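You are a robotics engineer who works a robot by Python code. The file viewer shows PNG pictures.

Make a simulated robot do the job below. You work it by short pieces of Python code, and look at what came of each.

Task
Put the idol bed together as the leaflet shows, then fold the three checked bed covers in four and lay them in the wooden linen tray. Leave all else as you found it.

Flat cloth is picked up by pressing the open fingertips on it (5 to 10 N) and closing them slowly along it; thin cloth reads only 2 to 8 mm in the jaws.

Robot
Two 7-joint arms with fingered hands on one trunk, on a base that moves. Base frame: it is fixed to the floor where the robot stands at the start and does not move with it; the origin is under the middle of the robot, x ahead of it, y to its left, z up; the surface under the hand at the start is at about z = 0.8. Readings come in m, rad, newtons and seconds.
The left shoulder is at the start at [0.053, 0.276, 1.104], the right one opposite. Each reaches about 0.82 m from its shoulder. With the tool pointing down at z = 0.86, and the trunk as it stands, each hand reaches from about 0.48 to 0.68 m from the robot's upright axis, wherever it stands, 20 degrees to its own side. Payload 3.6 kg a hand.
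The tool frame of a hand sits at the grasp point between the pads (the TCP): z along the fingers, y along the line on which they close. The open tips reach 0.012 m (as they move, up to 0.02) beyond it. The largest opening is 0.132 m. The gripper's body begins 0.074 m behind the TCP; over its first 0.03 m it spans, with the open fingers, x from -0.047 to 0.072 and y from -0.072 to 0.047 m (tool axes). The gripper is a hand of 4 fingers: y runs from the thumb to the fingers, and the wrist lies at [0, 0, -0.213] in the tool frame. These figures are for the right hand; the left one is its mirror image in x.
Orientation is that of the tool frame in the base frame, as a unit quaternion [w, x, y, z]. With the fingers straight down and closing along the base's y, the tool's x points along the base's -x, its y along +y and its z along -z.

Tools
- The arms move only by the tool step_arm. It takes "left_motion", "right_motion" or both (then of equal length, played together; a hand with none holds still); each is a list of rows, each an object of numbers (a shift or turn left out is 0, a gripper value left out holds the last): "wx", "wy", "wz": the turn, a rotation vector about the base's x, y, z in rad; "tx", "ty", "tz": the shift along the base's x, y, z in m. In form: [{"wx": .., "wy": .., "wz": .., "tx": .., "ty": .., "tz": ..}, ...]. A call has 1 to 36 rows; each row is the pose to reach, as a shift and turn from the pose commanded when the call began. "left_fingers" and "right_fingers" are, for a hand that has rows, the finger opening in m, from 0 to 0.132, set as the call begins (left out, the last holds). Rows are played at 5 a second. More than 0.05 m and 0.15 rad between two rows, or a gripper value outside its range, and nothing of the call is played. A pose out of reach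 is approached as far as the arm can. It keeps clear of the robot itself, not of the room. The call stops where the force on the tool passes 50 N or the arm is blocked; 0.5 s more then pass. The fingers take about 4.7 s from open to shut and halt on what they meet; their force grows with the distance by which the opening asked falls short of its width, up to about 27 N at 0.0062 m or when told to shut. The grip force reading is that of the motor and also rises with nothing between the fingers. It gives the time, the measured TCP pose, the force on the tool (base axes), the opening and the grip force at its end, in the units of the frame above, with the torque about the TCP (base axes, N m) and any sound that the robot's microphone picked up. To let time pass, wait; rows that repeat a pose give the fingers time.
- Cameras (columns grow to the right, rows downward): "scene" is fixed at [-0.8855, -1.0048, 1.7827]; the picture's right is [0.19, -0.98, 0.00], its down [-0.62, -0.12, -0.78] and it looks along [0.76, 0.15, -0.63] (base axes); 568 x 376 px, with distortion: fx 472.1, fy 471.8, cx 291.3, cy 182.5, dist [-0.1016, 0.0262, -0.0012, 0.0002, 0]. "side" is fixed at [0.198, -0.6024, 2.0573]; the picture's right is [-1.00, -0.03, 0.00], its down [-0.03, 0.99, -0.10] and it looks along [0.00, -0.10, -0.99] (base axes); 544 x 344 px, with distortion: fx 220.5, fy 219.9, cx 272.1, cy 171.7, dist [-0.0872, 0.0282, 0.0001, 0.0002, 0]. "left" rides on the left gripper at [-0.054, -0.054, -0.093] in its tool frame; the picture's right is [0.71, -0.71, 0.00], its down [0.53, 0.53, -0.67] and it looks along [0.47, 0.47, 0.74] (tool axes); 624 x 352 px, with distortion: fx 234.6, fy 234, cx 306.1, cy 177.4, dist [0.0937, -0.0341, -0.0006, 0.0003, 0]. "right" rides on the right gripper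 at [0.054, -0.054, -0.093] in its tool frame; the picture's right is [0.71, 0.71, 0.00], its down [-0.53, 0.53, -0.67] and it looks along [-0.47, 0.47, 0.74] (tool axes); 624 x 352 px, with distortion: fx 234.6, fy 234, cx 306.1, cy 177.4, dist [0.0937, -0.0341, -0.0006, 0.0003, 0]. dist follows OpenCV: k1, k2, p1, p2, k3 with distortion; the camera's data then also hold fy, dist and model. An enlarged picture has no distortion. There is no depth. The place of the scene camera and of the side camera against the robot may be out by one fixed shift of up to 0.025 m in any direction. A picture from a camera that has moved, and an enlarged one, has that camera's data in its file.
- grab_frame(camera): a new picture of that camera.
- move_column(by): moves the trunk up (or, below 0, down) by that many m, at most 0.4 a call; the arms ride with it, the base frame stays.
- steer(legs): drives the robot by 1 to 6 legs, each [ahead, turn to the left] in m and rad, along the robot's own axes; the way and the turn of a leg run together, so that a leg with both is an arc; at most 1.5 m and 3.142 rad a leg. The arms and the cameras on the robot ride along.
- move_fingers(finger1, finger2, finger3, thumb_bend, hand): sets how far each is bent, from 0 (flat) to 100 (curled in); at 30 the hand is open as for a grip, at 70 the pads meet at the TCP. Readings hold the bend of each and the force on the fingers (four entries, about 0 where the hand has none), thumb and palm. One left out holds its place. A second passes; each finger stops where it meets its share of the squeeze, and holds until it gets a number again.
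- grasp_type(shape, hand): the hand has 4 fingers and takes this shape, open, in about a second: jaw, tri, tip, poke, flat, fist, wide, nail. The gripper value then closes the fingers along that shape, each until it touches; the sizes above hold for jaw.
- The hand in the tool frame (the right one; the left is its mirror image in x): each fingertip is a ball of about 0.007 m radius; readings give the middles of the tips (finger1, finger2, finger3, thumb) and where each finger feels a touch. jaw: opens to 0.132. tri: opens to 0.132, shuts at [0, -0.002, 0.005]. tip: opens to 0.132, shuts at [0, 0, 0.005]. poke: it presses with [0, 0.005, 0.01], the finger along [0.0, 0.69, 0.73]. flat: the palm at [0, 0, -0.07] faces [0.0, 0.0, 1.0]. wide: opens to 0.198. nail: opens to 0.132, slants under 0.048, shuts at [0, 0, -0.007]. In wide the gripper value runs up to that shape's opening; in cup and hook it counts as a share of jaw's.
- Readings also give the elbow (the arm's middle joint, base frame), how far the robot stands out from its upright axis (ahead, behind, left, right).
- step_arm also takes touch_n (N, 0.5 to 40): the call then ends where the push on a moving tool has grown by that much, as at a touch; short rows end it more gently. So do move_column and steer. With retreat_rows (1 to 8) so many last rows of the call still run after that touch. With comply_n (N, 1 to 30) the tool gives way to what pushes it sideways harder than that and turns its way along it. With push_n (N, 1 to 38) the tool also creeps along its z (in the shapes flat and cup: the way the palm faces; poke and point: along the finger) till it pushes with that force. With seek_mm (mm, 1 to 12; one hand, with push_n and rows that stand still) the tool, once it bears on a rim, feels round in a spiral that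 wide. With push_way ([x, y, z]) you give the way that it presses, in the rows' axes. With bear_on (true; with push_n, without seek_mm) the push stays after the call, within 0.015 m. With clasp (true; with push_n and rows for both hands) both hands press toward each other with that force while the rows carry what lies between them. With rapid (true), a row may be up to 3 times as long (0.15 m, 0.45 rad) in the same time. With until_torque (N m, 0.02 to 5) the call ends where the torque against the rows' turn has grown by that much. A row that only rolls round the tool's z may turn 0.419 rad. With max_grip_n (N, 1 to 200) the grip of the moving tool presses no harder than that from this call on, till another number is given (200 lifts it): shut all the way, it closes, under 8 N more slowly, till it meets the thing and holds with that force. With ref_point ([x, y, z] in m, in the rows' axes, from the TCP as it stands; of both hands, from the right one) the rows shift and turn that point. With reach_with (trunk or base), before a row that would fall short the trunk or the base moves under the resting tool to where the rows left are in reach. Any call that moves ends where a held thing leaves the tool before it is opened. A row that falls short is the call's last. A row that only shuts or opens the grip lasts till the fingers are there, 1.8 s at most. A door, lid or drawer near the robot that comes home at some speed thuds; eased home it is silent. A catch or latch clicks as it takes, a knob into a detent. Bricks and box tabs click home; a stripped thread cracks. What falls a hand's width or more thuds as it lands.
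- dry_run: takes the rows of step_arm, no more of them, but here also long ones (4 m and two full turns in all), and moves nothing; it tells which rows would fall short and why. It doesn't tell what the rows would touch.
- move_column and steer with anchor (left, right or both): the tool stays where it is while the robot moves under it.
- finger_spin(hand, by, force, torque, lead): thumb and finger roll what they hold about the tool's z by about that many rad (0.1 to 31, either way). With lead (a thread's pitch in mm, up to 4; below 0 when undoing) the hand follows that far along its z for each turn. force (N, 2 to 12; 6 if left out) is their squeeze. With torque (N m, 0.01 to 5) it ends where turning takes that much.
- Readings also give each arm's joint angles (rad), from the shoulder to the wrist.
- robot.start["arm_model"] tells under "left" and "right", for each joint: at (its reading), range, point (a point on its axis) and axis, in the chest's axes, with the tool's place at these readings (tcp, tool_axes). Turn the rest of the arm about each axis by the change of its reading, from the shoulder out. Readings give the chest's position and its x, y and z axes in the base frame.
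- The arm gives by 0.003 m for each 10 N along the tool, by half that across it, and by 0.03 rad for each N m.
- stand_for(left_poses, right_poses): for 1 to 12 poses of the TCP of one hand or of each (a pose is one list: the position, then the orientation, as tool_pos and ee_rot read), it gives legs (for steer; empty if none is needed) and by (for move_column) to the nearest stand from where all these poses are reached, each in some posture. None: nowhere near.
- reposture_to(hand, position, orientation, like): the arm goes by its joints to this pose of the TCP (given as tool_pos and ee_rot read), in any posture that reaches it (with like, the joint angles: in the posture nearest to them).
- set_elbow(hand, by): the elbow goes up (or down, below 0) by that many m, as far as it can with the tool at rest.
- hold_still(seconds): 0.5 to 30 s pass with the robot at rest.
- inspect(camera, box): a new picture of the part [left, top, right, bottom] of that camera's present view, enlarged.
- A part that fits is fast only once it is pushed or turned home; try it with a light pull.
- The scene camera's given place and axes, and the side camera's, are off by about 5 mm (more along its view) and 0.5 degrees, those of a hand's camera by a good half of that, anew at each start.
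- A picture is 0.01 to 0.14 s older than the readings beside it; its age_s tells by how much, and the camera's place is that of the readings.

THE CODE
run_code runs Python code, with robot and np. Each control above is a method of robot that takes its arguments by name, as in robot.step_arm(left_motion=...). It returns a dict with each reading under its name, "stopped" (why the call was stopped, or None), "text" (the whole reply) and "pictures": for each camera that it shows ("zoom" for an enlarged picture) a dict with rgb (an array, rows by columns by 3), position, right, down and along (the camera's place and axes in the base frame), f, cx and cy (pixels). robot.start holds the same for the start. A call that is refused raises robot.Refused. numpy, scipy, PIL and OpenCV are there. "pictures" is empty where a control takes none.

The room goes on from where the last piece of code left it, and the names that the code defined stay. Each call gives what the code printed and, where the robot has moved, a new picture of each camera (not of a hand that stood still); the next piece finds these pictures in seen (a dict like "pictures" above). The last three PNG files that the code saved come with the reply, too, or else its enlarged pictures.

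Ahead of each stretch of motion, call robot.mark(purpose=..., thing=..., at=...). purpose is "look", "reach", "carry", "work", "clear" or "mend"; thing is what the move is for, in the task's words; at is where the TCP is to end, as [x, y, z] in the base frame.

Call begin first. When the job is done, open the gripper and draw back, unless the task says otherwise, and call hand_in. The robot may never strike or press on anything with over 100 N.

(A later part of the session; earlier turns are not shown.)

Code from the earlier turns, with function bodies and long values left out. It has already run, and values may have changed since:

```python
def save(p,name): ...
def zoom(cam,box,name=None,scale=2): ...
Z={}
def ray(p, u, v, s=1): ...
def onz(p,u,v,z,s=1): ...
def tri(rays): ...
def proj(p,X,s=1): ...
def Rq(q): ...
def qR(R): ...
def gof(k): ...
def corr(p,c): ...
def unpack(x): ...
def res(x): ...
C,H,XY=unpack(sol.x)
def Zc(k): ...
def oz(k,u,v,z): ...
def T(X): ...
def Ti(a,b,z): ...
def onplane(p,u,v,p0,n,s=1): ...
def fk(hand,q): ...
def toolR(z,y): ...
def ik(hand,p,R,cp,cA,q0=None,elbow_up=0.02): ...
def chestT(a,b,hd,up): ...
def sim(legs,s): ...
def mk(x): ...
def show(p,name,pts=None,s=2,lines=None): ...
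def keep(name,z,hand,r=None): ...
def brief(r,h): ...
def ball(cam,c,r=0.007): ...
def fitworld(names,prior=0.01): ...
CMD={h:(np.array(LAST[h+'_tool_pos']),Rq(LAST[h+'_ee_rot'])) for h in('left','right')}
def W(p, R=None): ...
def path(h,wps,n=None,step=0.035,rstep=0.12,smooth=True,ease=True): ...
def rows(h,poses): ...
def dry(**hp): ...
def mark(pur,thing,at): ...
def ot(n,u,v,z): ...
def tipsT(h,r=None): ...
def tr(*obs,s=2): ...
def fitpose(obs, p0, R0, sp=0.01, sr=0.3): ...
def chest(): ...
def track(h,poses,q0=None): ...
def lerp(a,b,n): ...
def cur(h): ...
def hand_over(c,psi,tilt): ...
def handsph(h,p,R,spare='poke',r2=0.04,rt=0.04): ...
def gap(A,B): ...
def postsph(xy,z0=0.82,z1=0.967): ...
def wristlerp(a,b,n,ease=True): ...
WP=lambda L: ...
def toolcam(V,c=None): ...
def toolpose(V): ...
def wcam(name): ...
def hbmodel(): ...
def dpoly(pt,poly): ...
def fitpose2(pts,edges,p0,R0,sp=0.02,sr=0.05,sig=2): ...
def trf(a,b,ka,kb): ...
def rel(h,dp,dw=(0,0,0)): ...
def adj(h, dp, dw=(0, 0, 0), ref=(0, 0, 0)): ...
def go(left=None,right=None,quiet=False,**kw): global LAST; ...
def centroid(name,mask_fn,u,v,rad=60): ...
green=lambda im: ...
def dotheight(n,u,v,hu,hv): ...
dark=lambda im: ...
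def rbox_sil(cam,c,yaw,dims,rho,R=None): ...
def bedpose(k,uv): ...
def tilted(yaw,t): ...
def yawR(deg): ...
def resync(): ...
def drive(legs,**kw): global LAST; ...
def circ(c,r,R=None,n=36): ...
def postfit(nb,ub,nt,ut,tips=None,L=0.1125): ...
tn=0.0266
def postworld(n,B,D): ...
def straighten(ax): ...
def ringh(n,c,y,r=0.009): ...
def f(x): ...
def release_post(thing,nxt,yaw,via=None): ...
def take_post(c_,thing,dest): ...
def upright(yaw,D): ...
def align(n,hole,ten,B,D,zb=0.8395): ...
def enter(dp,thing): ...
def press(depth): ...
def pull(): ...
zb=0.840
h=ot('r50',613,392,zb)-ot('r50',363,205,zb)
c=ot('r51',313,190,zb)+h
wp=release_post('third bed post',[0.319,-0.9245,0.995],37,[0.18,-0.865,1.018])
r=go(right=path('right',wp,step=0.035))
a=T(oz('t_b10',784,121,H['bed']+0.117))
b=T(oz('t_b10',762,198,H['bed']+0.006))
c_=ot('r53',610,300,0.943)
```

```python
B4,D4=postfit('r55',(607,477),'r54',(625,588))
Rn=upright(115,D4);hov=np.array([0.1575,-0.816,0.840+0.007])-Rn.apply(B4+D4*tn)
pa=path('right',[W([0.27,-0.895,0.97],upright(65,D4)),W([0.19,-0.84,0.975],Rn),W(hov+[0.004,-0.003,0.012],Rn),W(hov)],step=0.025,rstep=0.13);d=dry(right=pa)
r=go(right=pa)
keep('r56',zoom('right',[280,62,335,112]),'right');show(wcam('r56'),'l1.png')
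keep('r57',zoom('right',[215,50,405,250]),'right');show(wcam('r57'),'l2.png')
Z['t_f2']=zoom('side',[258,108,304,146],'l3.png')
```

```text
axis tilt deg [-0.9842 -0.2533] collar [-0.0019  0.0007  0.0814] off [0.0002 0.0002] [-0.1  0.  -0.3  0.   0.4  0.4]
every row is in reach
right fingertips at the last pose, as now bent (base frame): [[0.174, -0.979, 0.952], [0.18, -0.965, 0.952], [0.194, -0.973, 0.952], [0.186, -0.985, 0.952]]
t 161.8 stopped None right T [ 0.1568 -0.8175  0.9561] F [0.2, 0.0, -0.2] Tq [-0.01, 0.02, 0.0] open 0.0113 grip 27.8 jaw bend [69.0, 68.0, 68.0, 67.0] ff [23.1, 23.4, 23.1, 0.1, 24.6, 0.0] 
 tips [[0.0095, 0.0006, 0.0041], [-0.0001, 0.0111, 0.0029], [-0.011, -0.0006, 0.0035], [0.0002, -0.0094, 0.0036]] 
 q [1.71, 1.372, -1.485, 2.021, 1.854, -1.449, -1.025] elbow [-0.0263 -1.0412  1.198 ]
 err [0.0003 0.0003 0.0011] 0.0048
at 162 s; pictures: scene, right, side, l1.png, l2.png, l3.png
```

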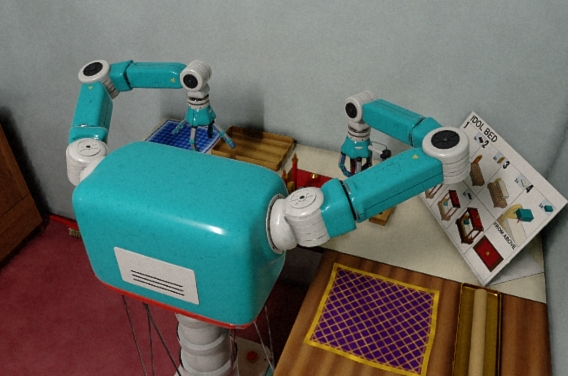

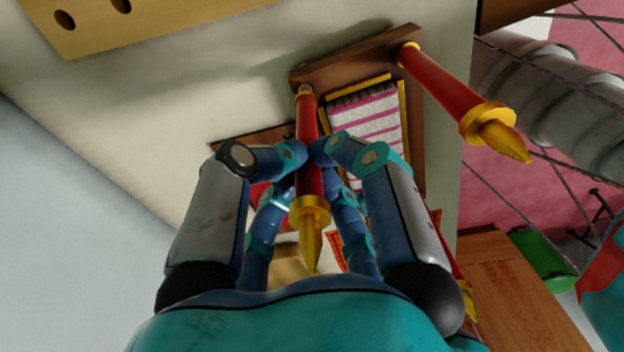

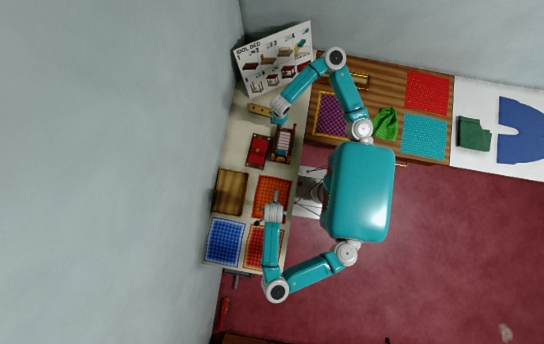

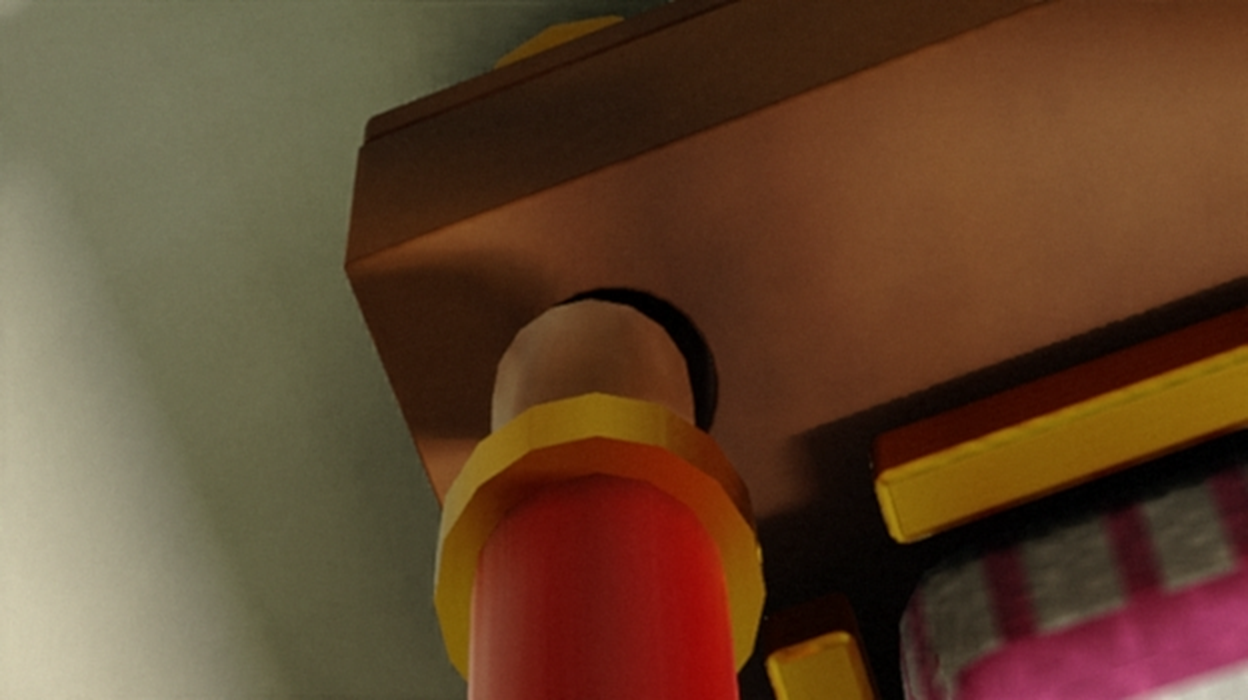

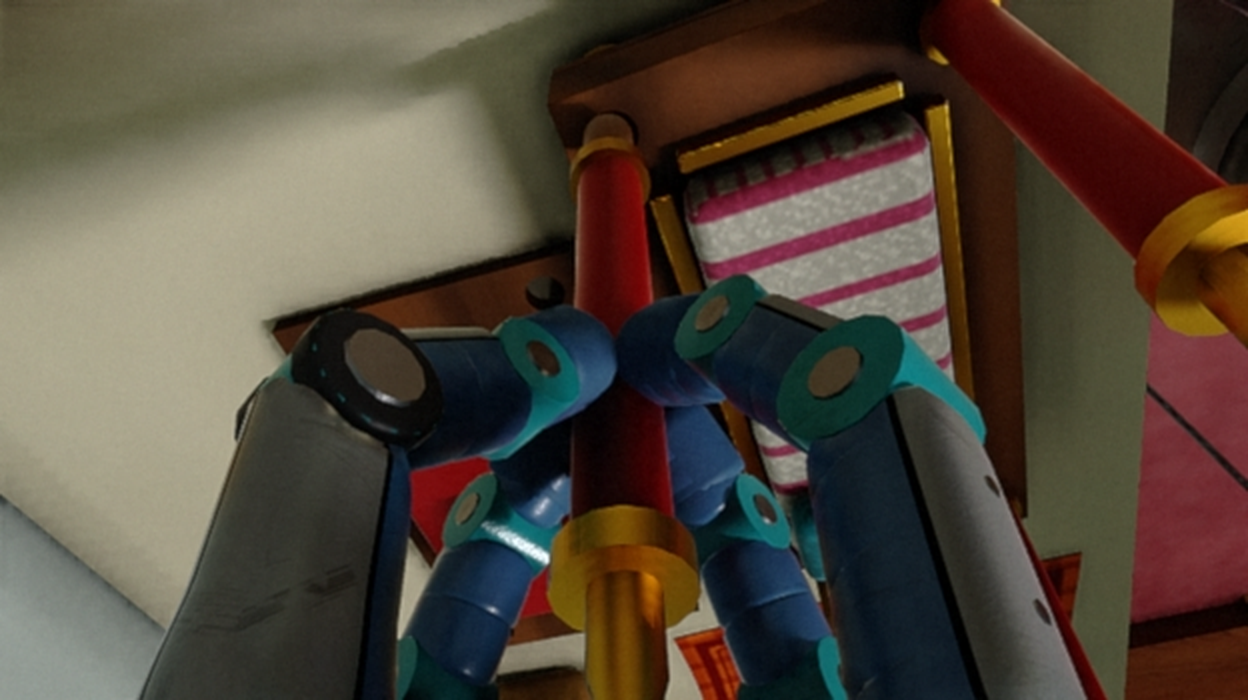

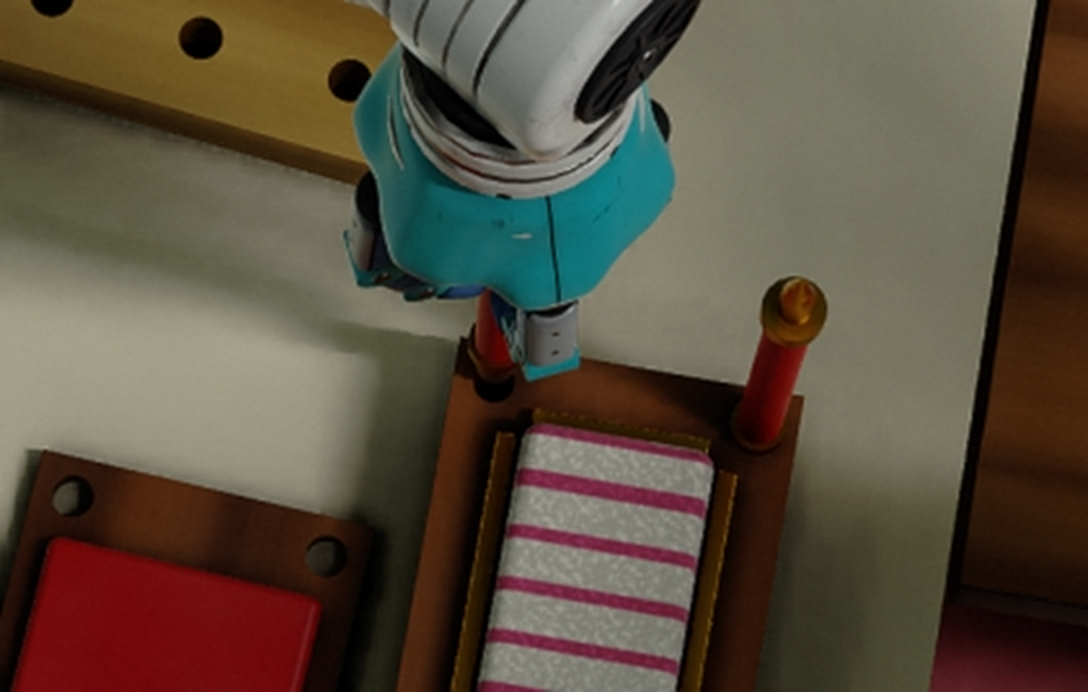

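```python
import inspect as _i
B4,D4=postfit('r56',(599,598),'r57',(625,588))
print(B4,D4)
dp=align('r56',(611,394),(593,400),B4,D4,0.839)
print(dp)
```

```text
axis tilt deg [-1.1106 -0.2151] collar [-0.0021  0.0007  0.0813] off [0.0001 0.0001] [-0.1  0.  -0.3  0.   0.4  0.3]
[-0.0021  0.0007  0.0813] [-0.0194 -0.0038  0.9998]
hole [ 0.1582 -0.8127  0.839 ] end [ 0.1581 -0.8163  0.8482] dp [ 0.0001  0.0036 -0.0092] axis [ 0.013   0.0096 -0.9999]
[ 0.0001  0.0036 -0.0092]
at 162 s; pictures: none, as the robot has not moved
```

```python
mark('work','fourth bed post into its hole',CMD['right'][0]+[0,0.003,-0.031])
r=go(right=[adj('right',[0,0.002,-0.002]),adj('right',[0,0.0034,-0.004])])
keep('r58',zoom('right',[280,62,335,112],'r58.png'),'right')
```

```text
t 162.6 stopped None right T [ 0.1564 -0.814   0.9523] F [-0.1, 0.0, -0.2] Tq [-0.01, -0.03, 0.01] open 0.0113 grip 27.5 jaw bend [69.0, 68.0, 68.0, 67.0] ff [23.0, 23.4, 23.1, 0.1, 24.6, 0.1] 
 tips [[0.0095, 0.0006, 0.0041], [-0.0001, 0.0111, 0.0029], [-0.011, -0.0006, 0.0035], [0.0002, -0.0094, 0.0036]] 
 q [1.705, 1.361, -1.487, 2.023, 1.847, -1.442, -1.014] elbow [-0.0236 -1.0396  1.1971]
 err [-0.0001  0.0005  0.0013] 0.0034
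at 163 s; pictures: scene, right, side, r58.png
```

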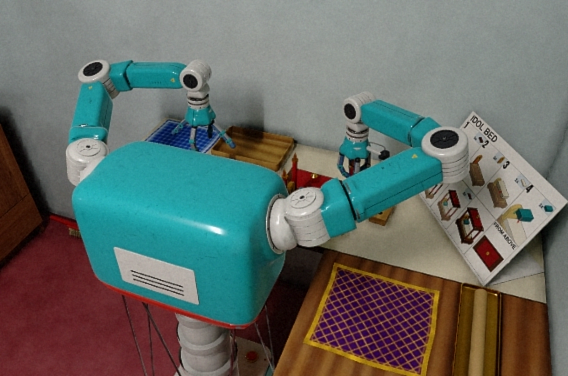

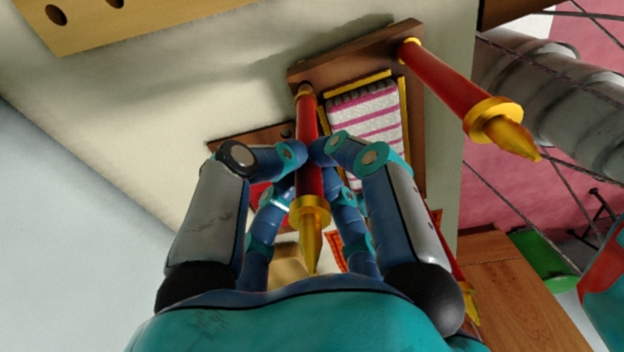

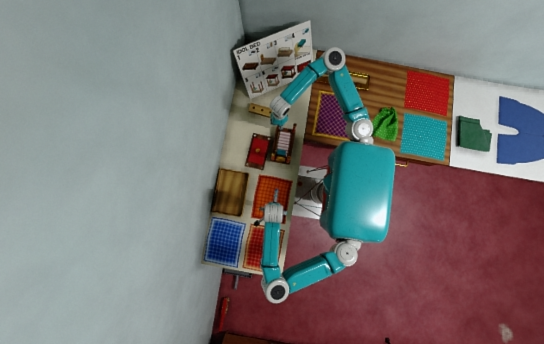

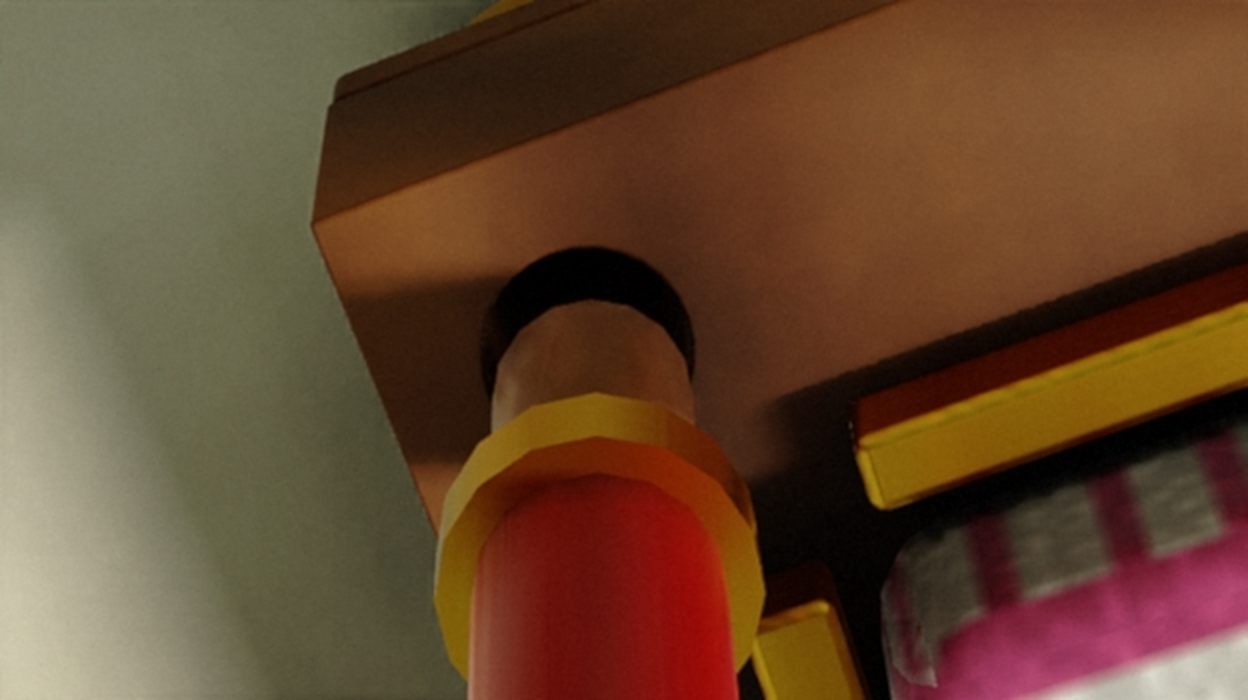

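```python
dp=align('r58',(588,354),(593,400),B4,D4,0.839)
r=enter(dp,'fourth bed post')
keep('r59',zoom('right',[280,62,335,112],'r59.png'),'right')
```

```text
hole [ 0.1579 -0.8133  0.839 ] end [ 0.1578 -0.8126  0.8446] dp [ 0.     -0.0007 -0.0056] axis [ 0.0121  0.0105 -0.9999]
t 164.3 stopped stopped in row 6 (right hand): the force on the tool changed by as much as was asked; the commanded pose now lies on the row's line, as far along as the tool got right T [ 0.1568 -0.8149  0.9439] F [0.0, 0.3, -2.4] Tq [-0.01, -0.02, 0.01] open 0.0113 grip 26.8 jaw bend [69.0, 68.0, 68.0, 67.0] ff [23.5, 23.4, 23.2, 0.1, 24.3, 0.0] 
 tips [[0.0095, 0.0006, 0.0041], [-0.0001, 0.0111, 0.0029], [-0.011, -0.0006, 0.0035], [0.0002, -0.0094, 0.0036]] 
 q [1.686, 1.36, -1.491, 2.026, 1.831, -1.426, -1.014] elbow [-0.0227 -1.0406  1.1931]
 err [0.0003 0.0002 0.0124] 0.0047
["stopped in row 6 (right hand): the force on the tool changed by as much as was asked; the commanded pose now lies on the row's line, as far along as the tool got"]
at 164 s; pictures: scene, right, side, r59.png
```

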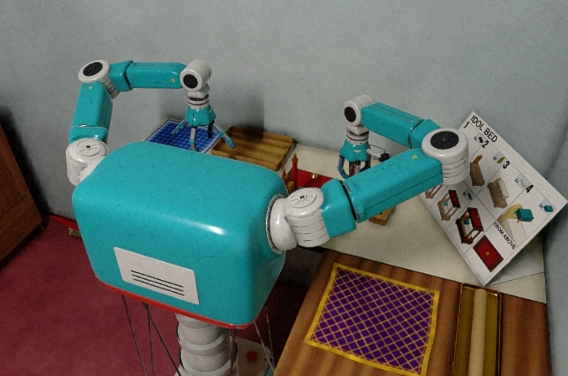

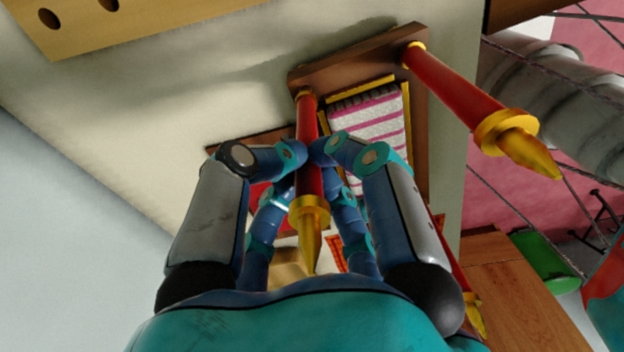

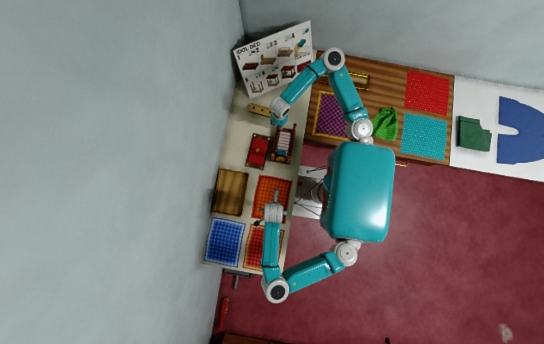

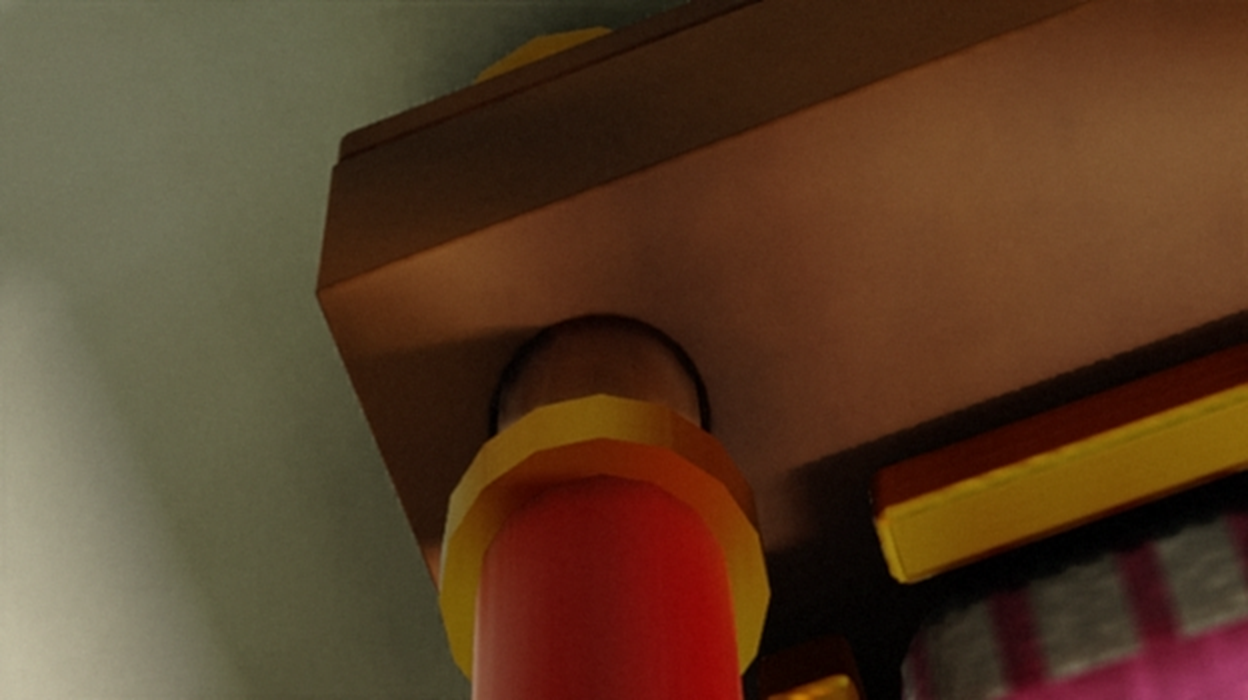

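```python
r=press(0.030)
keep('r60',zoom('right',[280,62,335,112],'r60.png'),'right')
r=pull()
keep('r61',zoom('right',[280,62,335,112],'r61.png'),'right')
```

```text
t 166.7 stopped None right T [ 0.1575 -0.8141  0.9257] F [-0.5, -1.5, 20.2] Tq [-0.02, -0.01, 0.01] open 0.0121 grip 26.7 jaw bend [69.0, 69.0, 69.0, 67.0] ff [28.2, 27.5, 26.7, 0.0, 29.3, 0.1] 
 tips [[0.0095, 0.0006, 0.0041], [-0.0001, 0.0111, 0.0029], [-0.011, -0.0006, 0.0035], [0.0002, -0.0094, 0.0036]] 
 q [1.644, 1.349, -1.497, 2.039, 1.782, -1.386, -0.998] elbow [-0.0205 -1.0412  1.184 ]
 err [0.0007 0.0008 0.0118] 0.0134
t 168.0 stopped None right T [ 0.1566 -0.8145  0.9297] F [-0.1, 0.4, -3.5] Tq [-0.03, -0.01, 0.01] open 0.0121 grip 26.9 jaw bend [69.0, 68.0, 69.0, 67.0] ff [26.0, 26.0, 25.3, 0.0, 27.1, 0.0] 
 tips [[0.0095, 0.0006, 0.0041], [-0.0001, 0.0111, 0.0029], [-0.011, -0.0006, 0.0035], [0.0002, -0.0094, 0.0036]] 
 q [1.651, 1.351, -1.491, 2.037, 1.799, -1.403, -1.002] elbow [-0.0205 -1.0404  1.1859]
 err [-0.0003  0.0004  0.0005] 0.0054
at 168 s; pictures: scene, right, side, r60.png, r61.png
```

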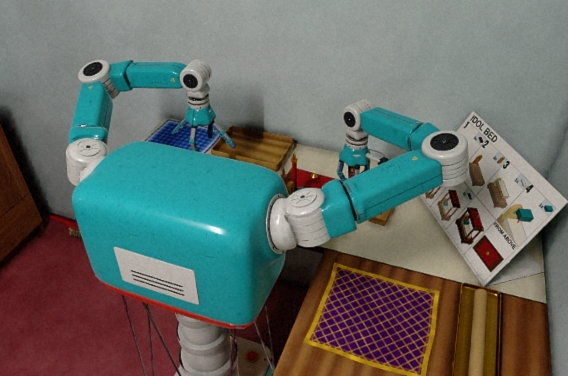

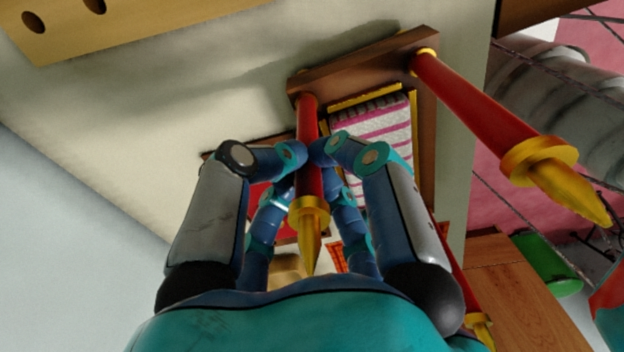

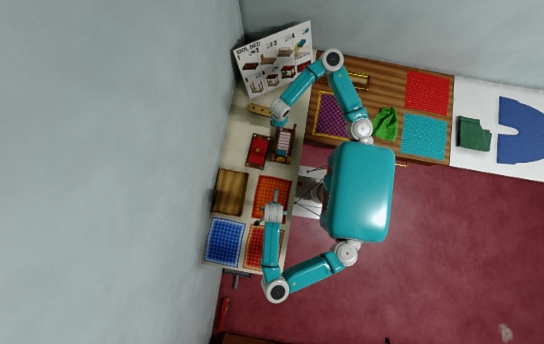

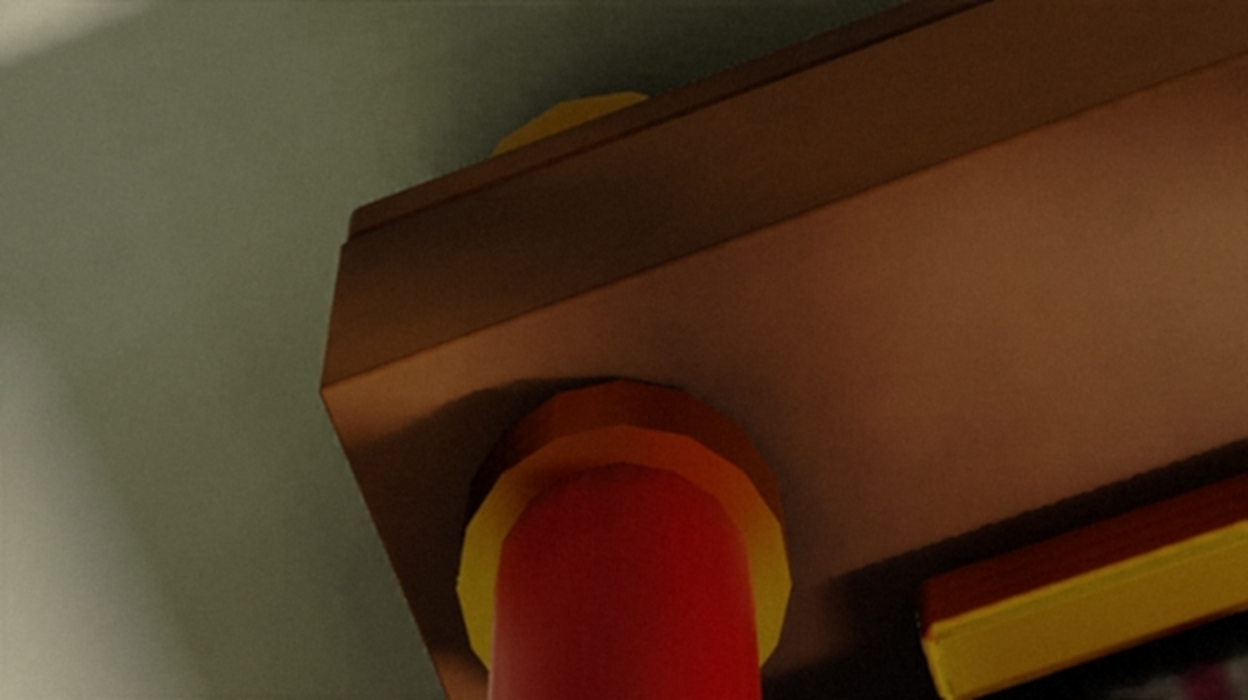

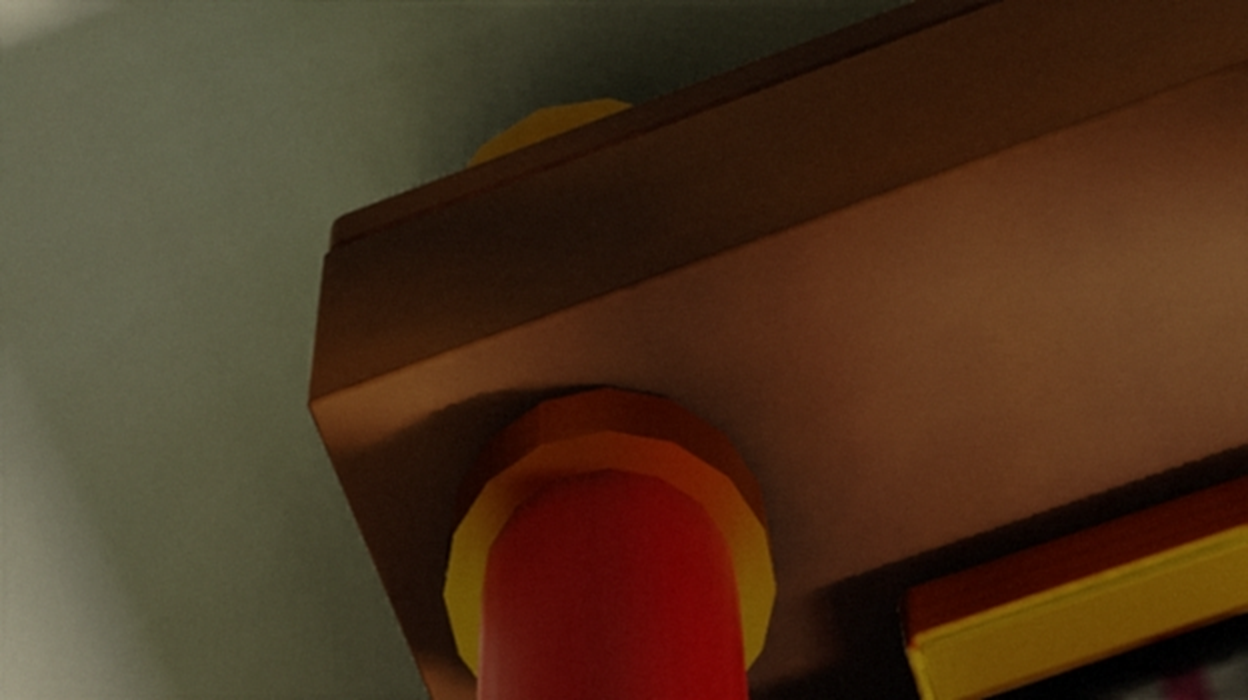

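```python
wp=release_post('fourth bed post',[0.25,-0.68,0.93],95,via=[0.225,-0.72,1.005])
mark('reach','canopy',Ti(0.25,-0.68,0.93))
p=path('right',wp)
for q,_ in p: print(T(q))
r=go(right=p)
Z['t62']=zoom('side',[235,115,305,172],'t62.png')
keep('r62',zoom('right',[156,20,456,189],'r62.png'),'right')
```

```text
open 0.0362 [0.0, 0.0, 0.0, 0.1, 0.0, 0.0] [-0.1, 0.1, 0.0]
[ 0.1568 -0.8149  0.9621]
[ 0.1568 -0.8149  0.9929]
[ 0.157  -0.8147  1.005 ]
[ 0.1696 -0.7974  1.005 ]
[ 0.1951 -0.7624  1.005 ]
[ 0.2192 -0.7286  1.005 ]
[ 0.2315 -0.7101  1.0011]
[ 0.2403 -0.6966  0.9827]
[ 0.2464 -0.6866  0.9573]
[ 0.25 -0.68  0.93]
t 172.4 stopped None right T [ 0.2497 -0.6792  0.9307] F [0.0, 0.1, -0.1] Tq [-0.03, 0.0, 0.0] open 0.0364 grip 0.0 jaw bend [59.0, 60.0, 59.0, 59.0] ff [0.0, 0.0, 0.0, 0.0, 0.0, 0.0] 
 tips [[0.0237, 0.0001, 0.0052], [0.0004, 0.0237, 0.0046], [-0.0254, -0.0002, 0.0048], [-0.0008, -0.0232, 0.0055]] 
 q [1.759, 0.831, -1.538, 1.536, 1.841, -1.417, -0.628] elbow [ 0.0773 -0.9105  1.181 ]
 err [-0.0003  0.0008  0.0007] 0.0045
at 172 s; pictures: scene, right, side, t62.png, r62.png
```

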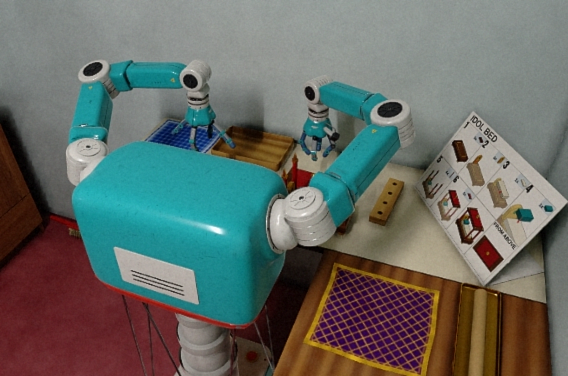

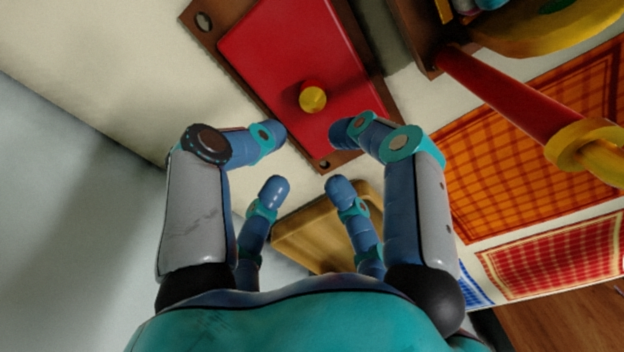

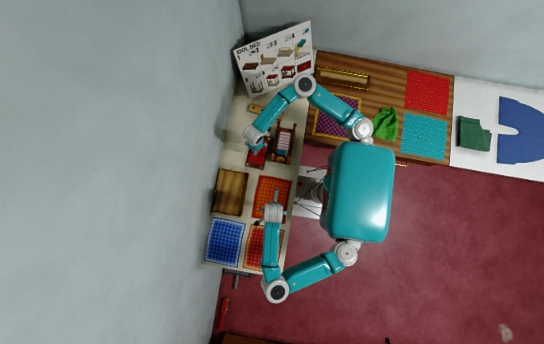

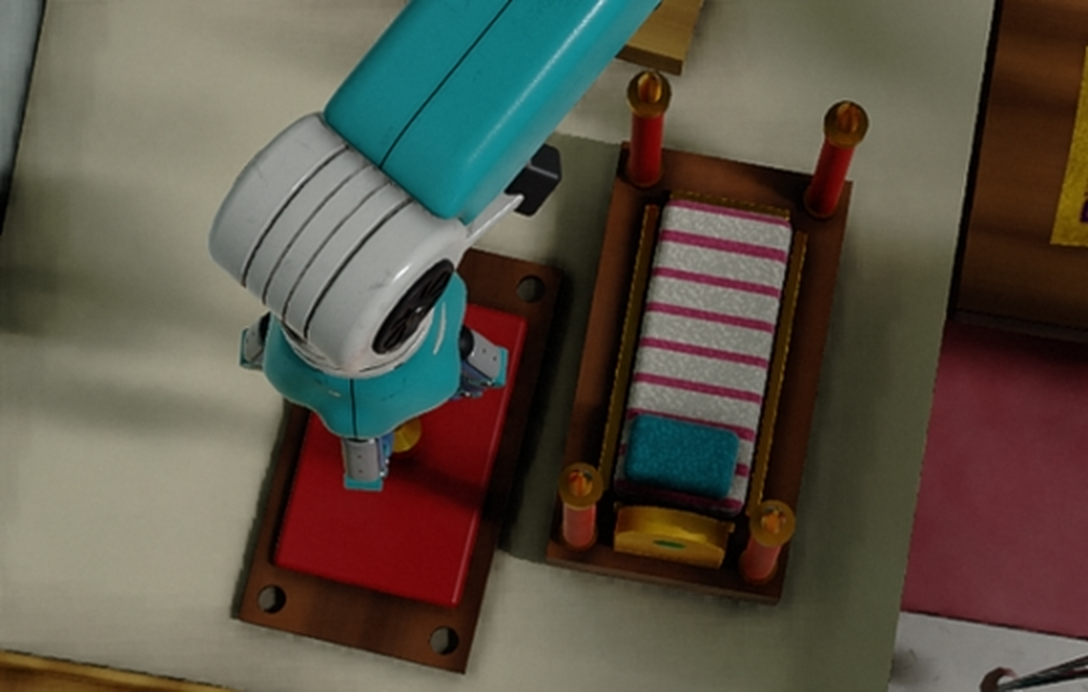

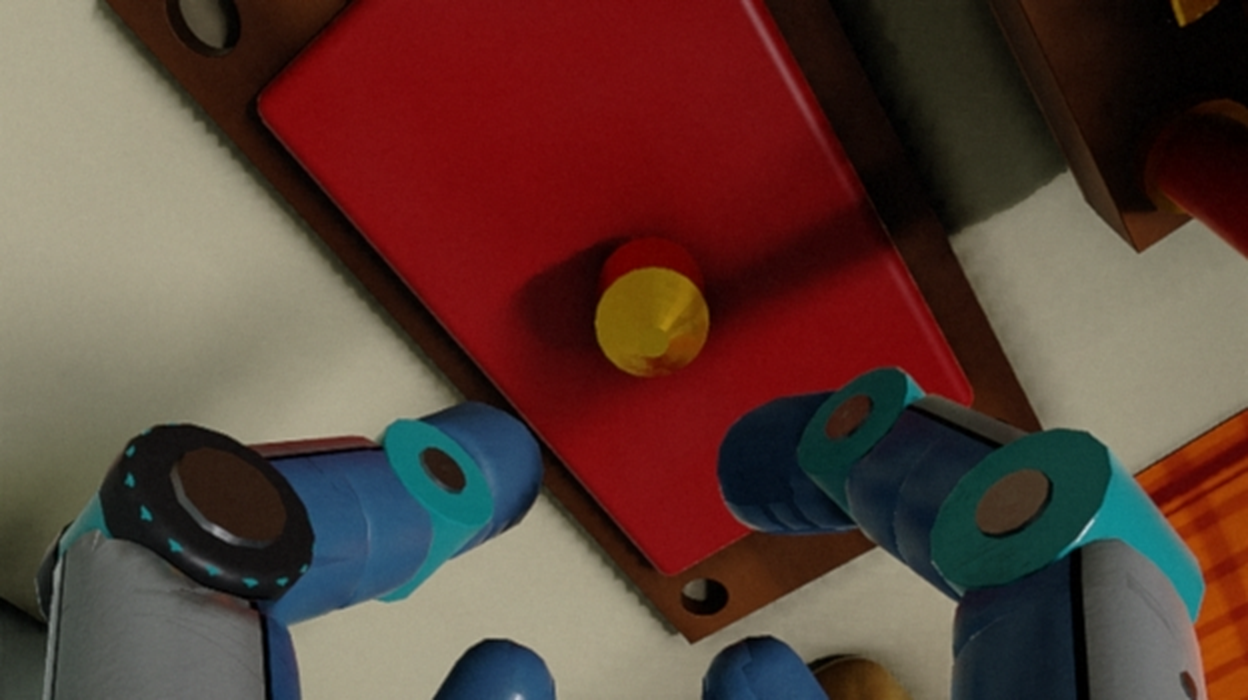

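```python
for z in (0.804,0.807,0.81):
    f=ot('r62',204,19,z);h=ot('r62',704,596,z);print(z,f,h,np.linalg.norm(f-h))
for z in (0.81,0.814,0.818): print('knob base',z,ot('r62',653,289,z),np.linalg.norm(ot('r62',601,289,z)-ot('r62',705,289,z)))
for z in (0.83,0.835,0.84,0.845): print('cone base',z,ot('r62',652,321,z),np.linalg.norm(ot('r62',595,321,z)-ot('r62',709,321,z)))
for z in (0.84,0.845,0.85,0.855): print('top',z,ot('r62',653,342,z))
for n,(u,v) in dict(HW=(581,485),HN=(772,522),FW=(649,93),FN=(846,122)).items(): print(n,T(oz('t62',u,v,0.9545)))
for n,(u,v) in dict(HW=(272,599),HN=(444,640),FN=(531,288)).items(): print('can',n,T(oz('t62',u,v,0.803)))
keep('l62',zoom('left',[0,0,624,352],'l62.png'),'left')
```

```text
0.804 [ 0.2839 -0.763   0.804 ] [ 0.2968 -0.5899  0.804 ] 0.17359569272034828
0.807 [ 0.2828 -0.7627  0.807 ] [ 0.2955 -0.592   0.807 ] 0.1712376342490859
0.81 [ 0.2816 -0.7625  0.81  ] [ 0.2942 -0.594   0.81  ] 0.16887957577782328
knob base 0.81 [ 0.2505 -0.6698  0.81  ] 0.022688870934061387
knob base 0.814 [ 0.2496 -0.6712  0.814 ] 0.022266465922971605
knob base 0.818 [ 0.2486 -0.6725  0.818 ] 0.02184406091188184
cone base 0.83 [ 0.25   -0.6715  0.83  ] 0.02305769024986161
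cone base 0.835 [ 0.2487 -0.6733  0.835 ] 0.022466024989114448
cone base 0.84 [ 0.2474 -0.6751  0.84  ] 0.02187435972836759
cone base 0.845 [ 0.2461 -0.6769  0.845 ] 0.02128269446762066
top 0.84 [ 0.2499 -0.6717  0.84  ]
top 0.845 [ 0.2486 -0.6736  0.845 ]
top 0.85 [ 0.2472 -0.6755  0.85  ]
top 0.855 [ 0.2458 -0.6773  0.855 ]
HW [ 0.1552 -0.6431  0.9545]
HN [ 0.074  -0.6407  0.9545]
FW [ 0.1542 -0.8144  0.9545]
FN [ 0.0697 -0.8156  0.9545]
can HW [ 0.2943 -0.5926  0.803 ]
can HN [ 0.2106 -0.5867  0.803 ]
can FN [ 0.1981 -0.7613  0.803 ]
at 172 s; pictures: l62.png
```

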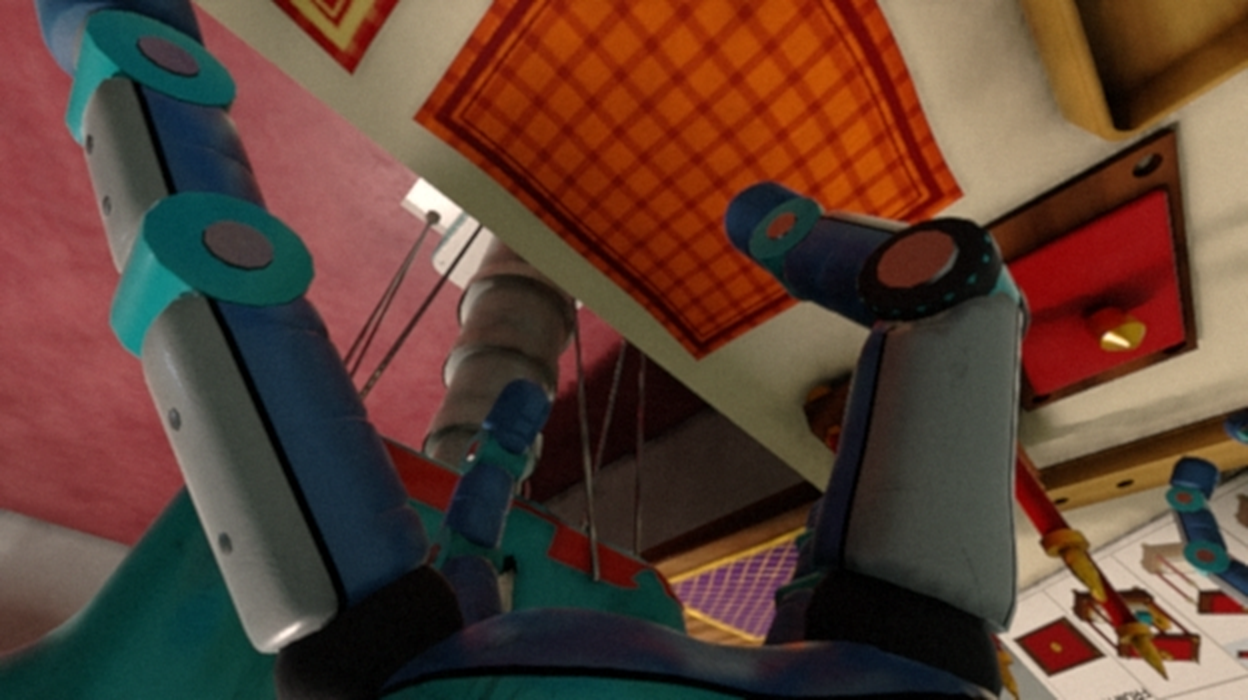

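```python
keep('l63',zoom('left',[505,135,615,197],'l63.png'),'left')
pts=[Ti(0.2455,-0.6835,z) for z in (0.81,0.82,0.83,0.84,0.85)]
for p in pts: print(proj(wcam('l63'),p,2)[0])
```

```text
[449.6364 191.3718]
[510.7738 242.6076]
[574.8187 296.2801]
[641.9837 352.5673]
[712.5023 411.665 ]
at 172 s; pictures: l63.png
```

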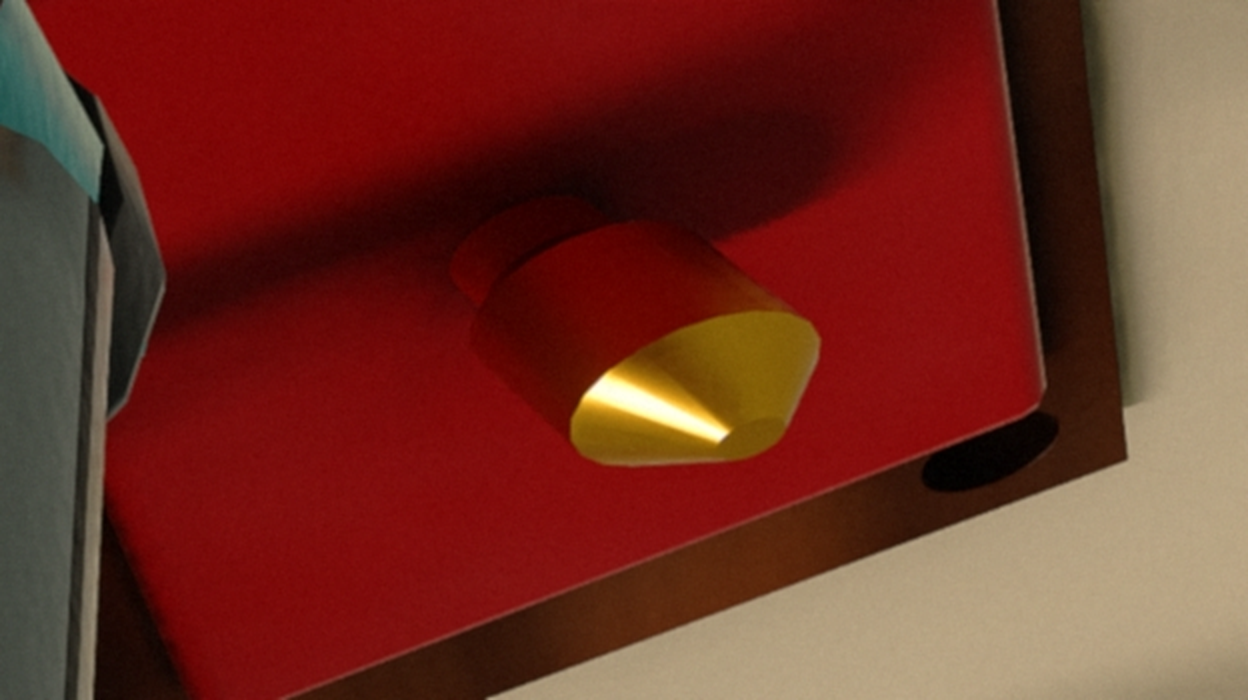

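```python
mark('reach','canopy',Ti(0.2475,-0.6755,0.834))
r=go(right=path('right',[W([0.2478,-0.6757,0.875]),W([0.2475,-0.6755,0.834])],step=0.025))
keep('r64',zoom('right',[156,60,456,229],'r64.png'),'right')
print(r['right_finger forces'])
```

```text
t 173.9 stopped None right T [ 0.2472 -0.6752  0.8349] F [-0.2, 0.1, 0.0] Tq [-0.02, -0.03, 0.0] open 0.0364 grip 0.2 jaw bend [59.0, 60.0, 59.0, 59.0] ff [0.1, 0.0, 0.0, 0.0, 0.0, 0.0] 
 tips [[0.0237, 0.0001, 0.0052], [0.0004, 0.0237, 0.0046], [-0.0254, -0.0002, 0.0048], [-0.0008, -0.0232, 0.0055]] 
 q [1.621, 0.761, -1.611, 1.534, 1.717, -1.262, -0.59] elbow [ 0.0887 -0.9037  1.1329]
 err [-0.0003  0.0003  0.0009] 0.006
[0.1, 0.0, 0.0, 0.0, 0.0, 0.0]
at 174 s; pictures: scene, right, side, r64.png
```

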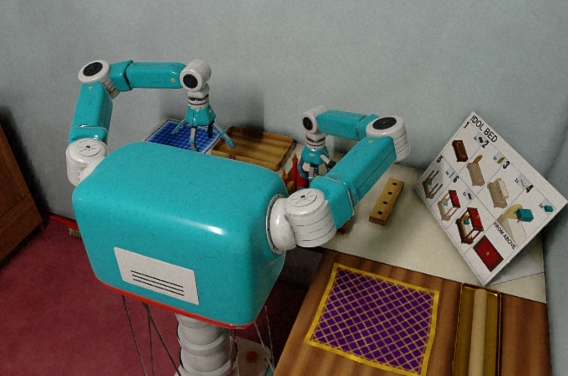

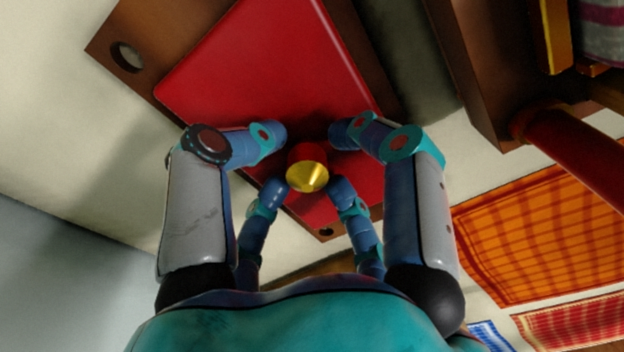

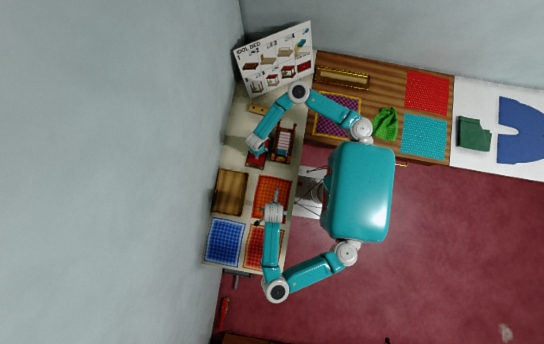

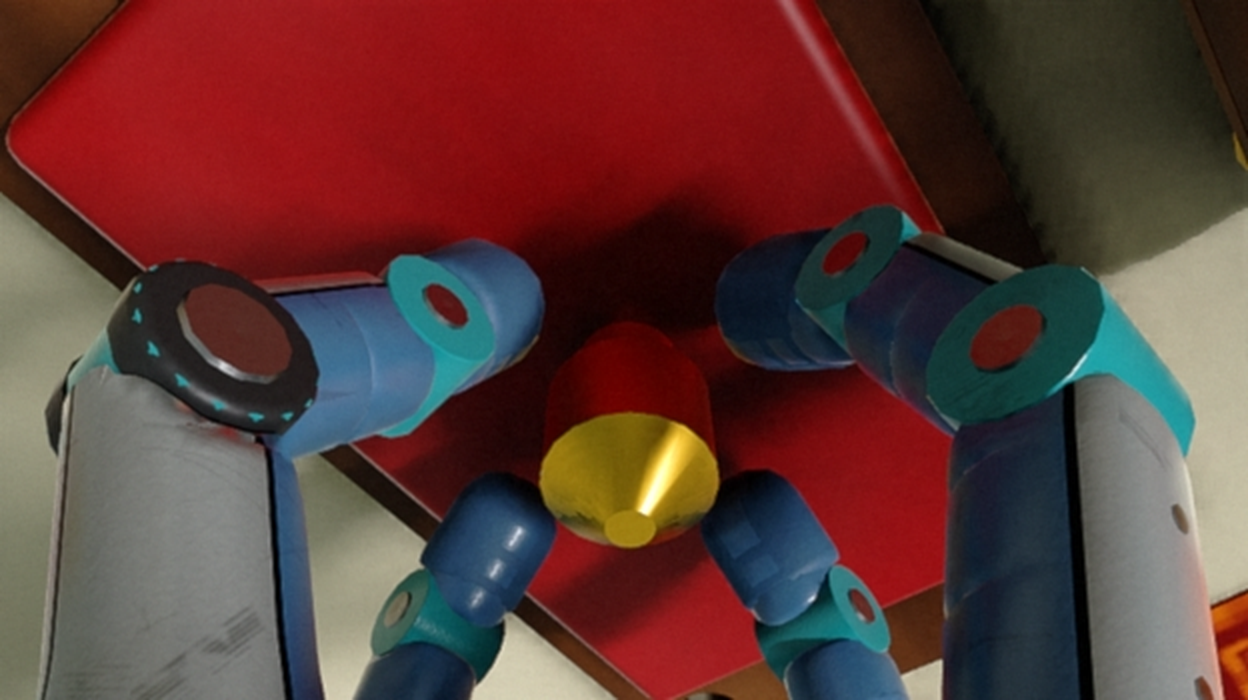

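```python
print(tr(('r62',652,321),('r64',629,477)),tr(('r62',653,342),('r64',630,529)))
r=go(right=[CMD['right']]*3,right_fingers=0.0)
if r['right_grip_force']>15 if 'right_grip_force' in r else True:
    mark('carry','canopy',Ti(0.2475,-0.6755,1.035))
    r=go(right=path('right',[W([0.2495,-0.6755,0.86]),W([0.2495,-0.6755,0.93])],step=0.025))
keep('r65',zoom('right',[0,0,624,352],'r65.png'),'right')
print([k for k in r if k.startswith('right')])
```

```text
(array([ 0.2481, -0.6746,  0.838 ]), np.float64(0.00028)) (array([ 0.2482, -0.6745,  0.8471]), np.float64(0.00025))
t 176.4 stopped None right T [ 0.2474 -0.6757  0.8355] F [-0.2, 0.0, 0.1] Tq [-0.01, -0.04, 0.0] open 0.0191 grip 26.9 jaw bend [66.0, 66.0, 66.0, 64.0] ff [24.1, 23.9, 24.4, 0.0, 25.6, 0.0] 
 tips [[0.0139, 0.0006, 0.0051], [-0.0006, 0.0138, 0.004], [-0.0137, 0.0006, 0.0041], [0.0002, -0.0131, 0.0041]] 
 q [1.621, 0.763, -1.611, 1.536, 1.716, -1.262, -0.59] elbow [ 0.0888 -0.9049  1.133 ]
 err [-0.0001 -0.0002  0.0015] 0.0045
t 178.5 stopped None right T [ 0.2491 -0.6746  0.9308] F [-0.2, 0.3, -1.6] Tq [-0.06, -0.03, 0.01] open 0.0191 grip 27.6 jaw bend [66.0, 66.0, 66.0, 64.0] ff [24.1, 23.9, 24.4, 0.0, 25.6, 0.1] 
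 tips [[0.0139, 0.0006, 0.0051], [-0.0006, 0.0138, 0.004], [-0.0137, 0.0006, 0.0041], [0.0002, -0.0131, 0.0041]] 
 q [1.763, 0.822, -1.534, 1.532, 1.841, -1.421, -0.62] elbow [ 0.079  -0.9071  1.1811]
 err [-0.0004  0.0009  0.0008] 0.0045
['right_tool_pos', 'right_ee_rot', 'right_force', 'right_torque', 'right_opening', 'right_grip_force', 'right_shape', 'right_bend', 'right_finger forces', 'right_fingertips', 'right_touch', 'right_joint angles', 'right_elbow', "right joints allow a turn about the tool's z of"]
at 179 s; pictures: scene, right, side, r65.png
```

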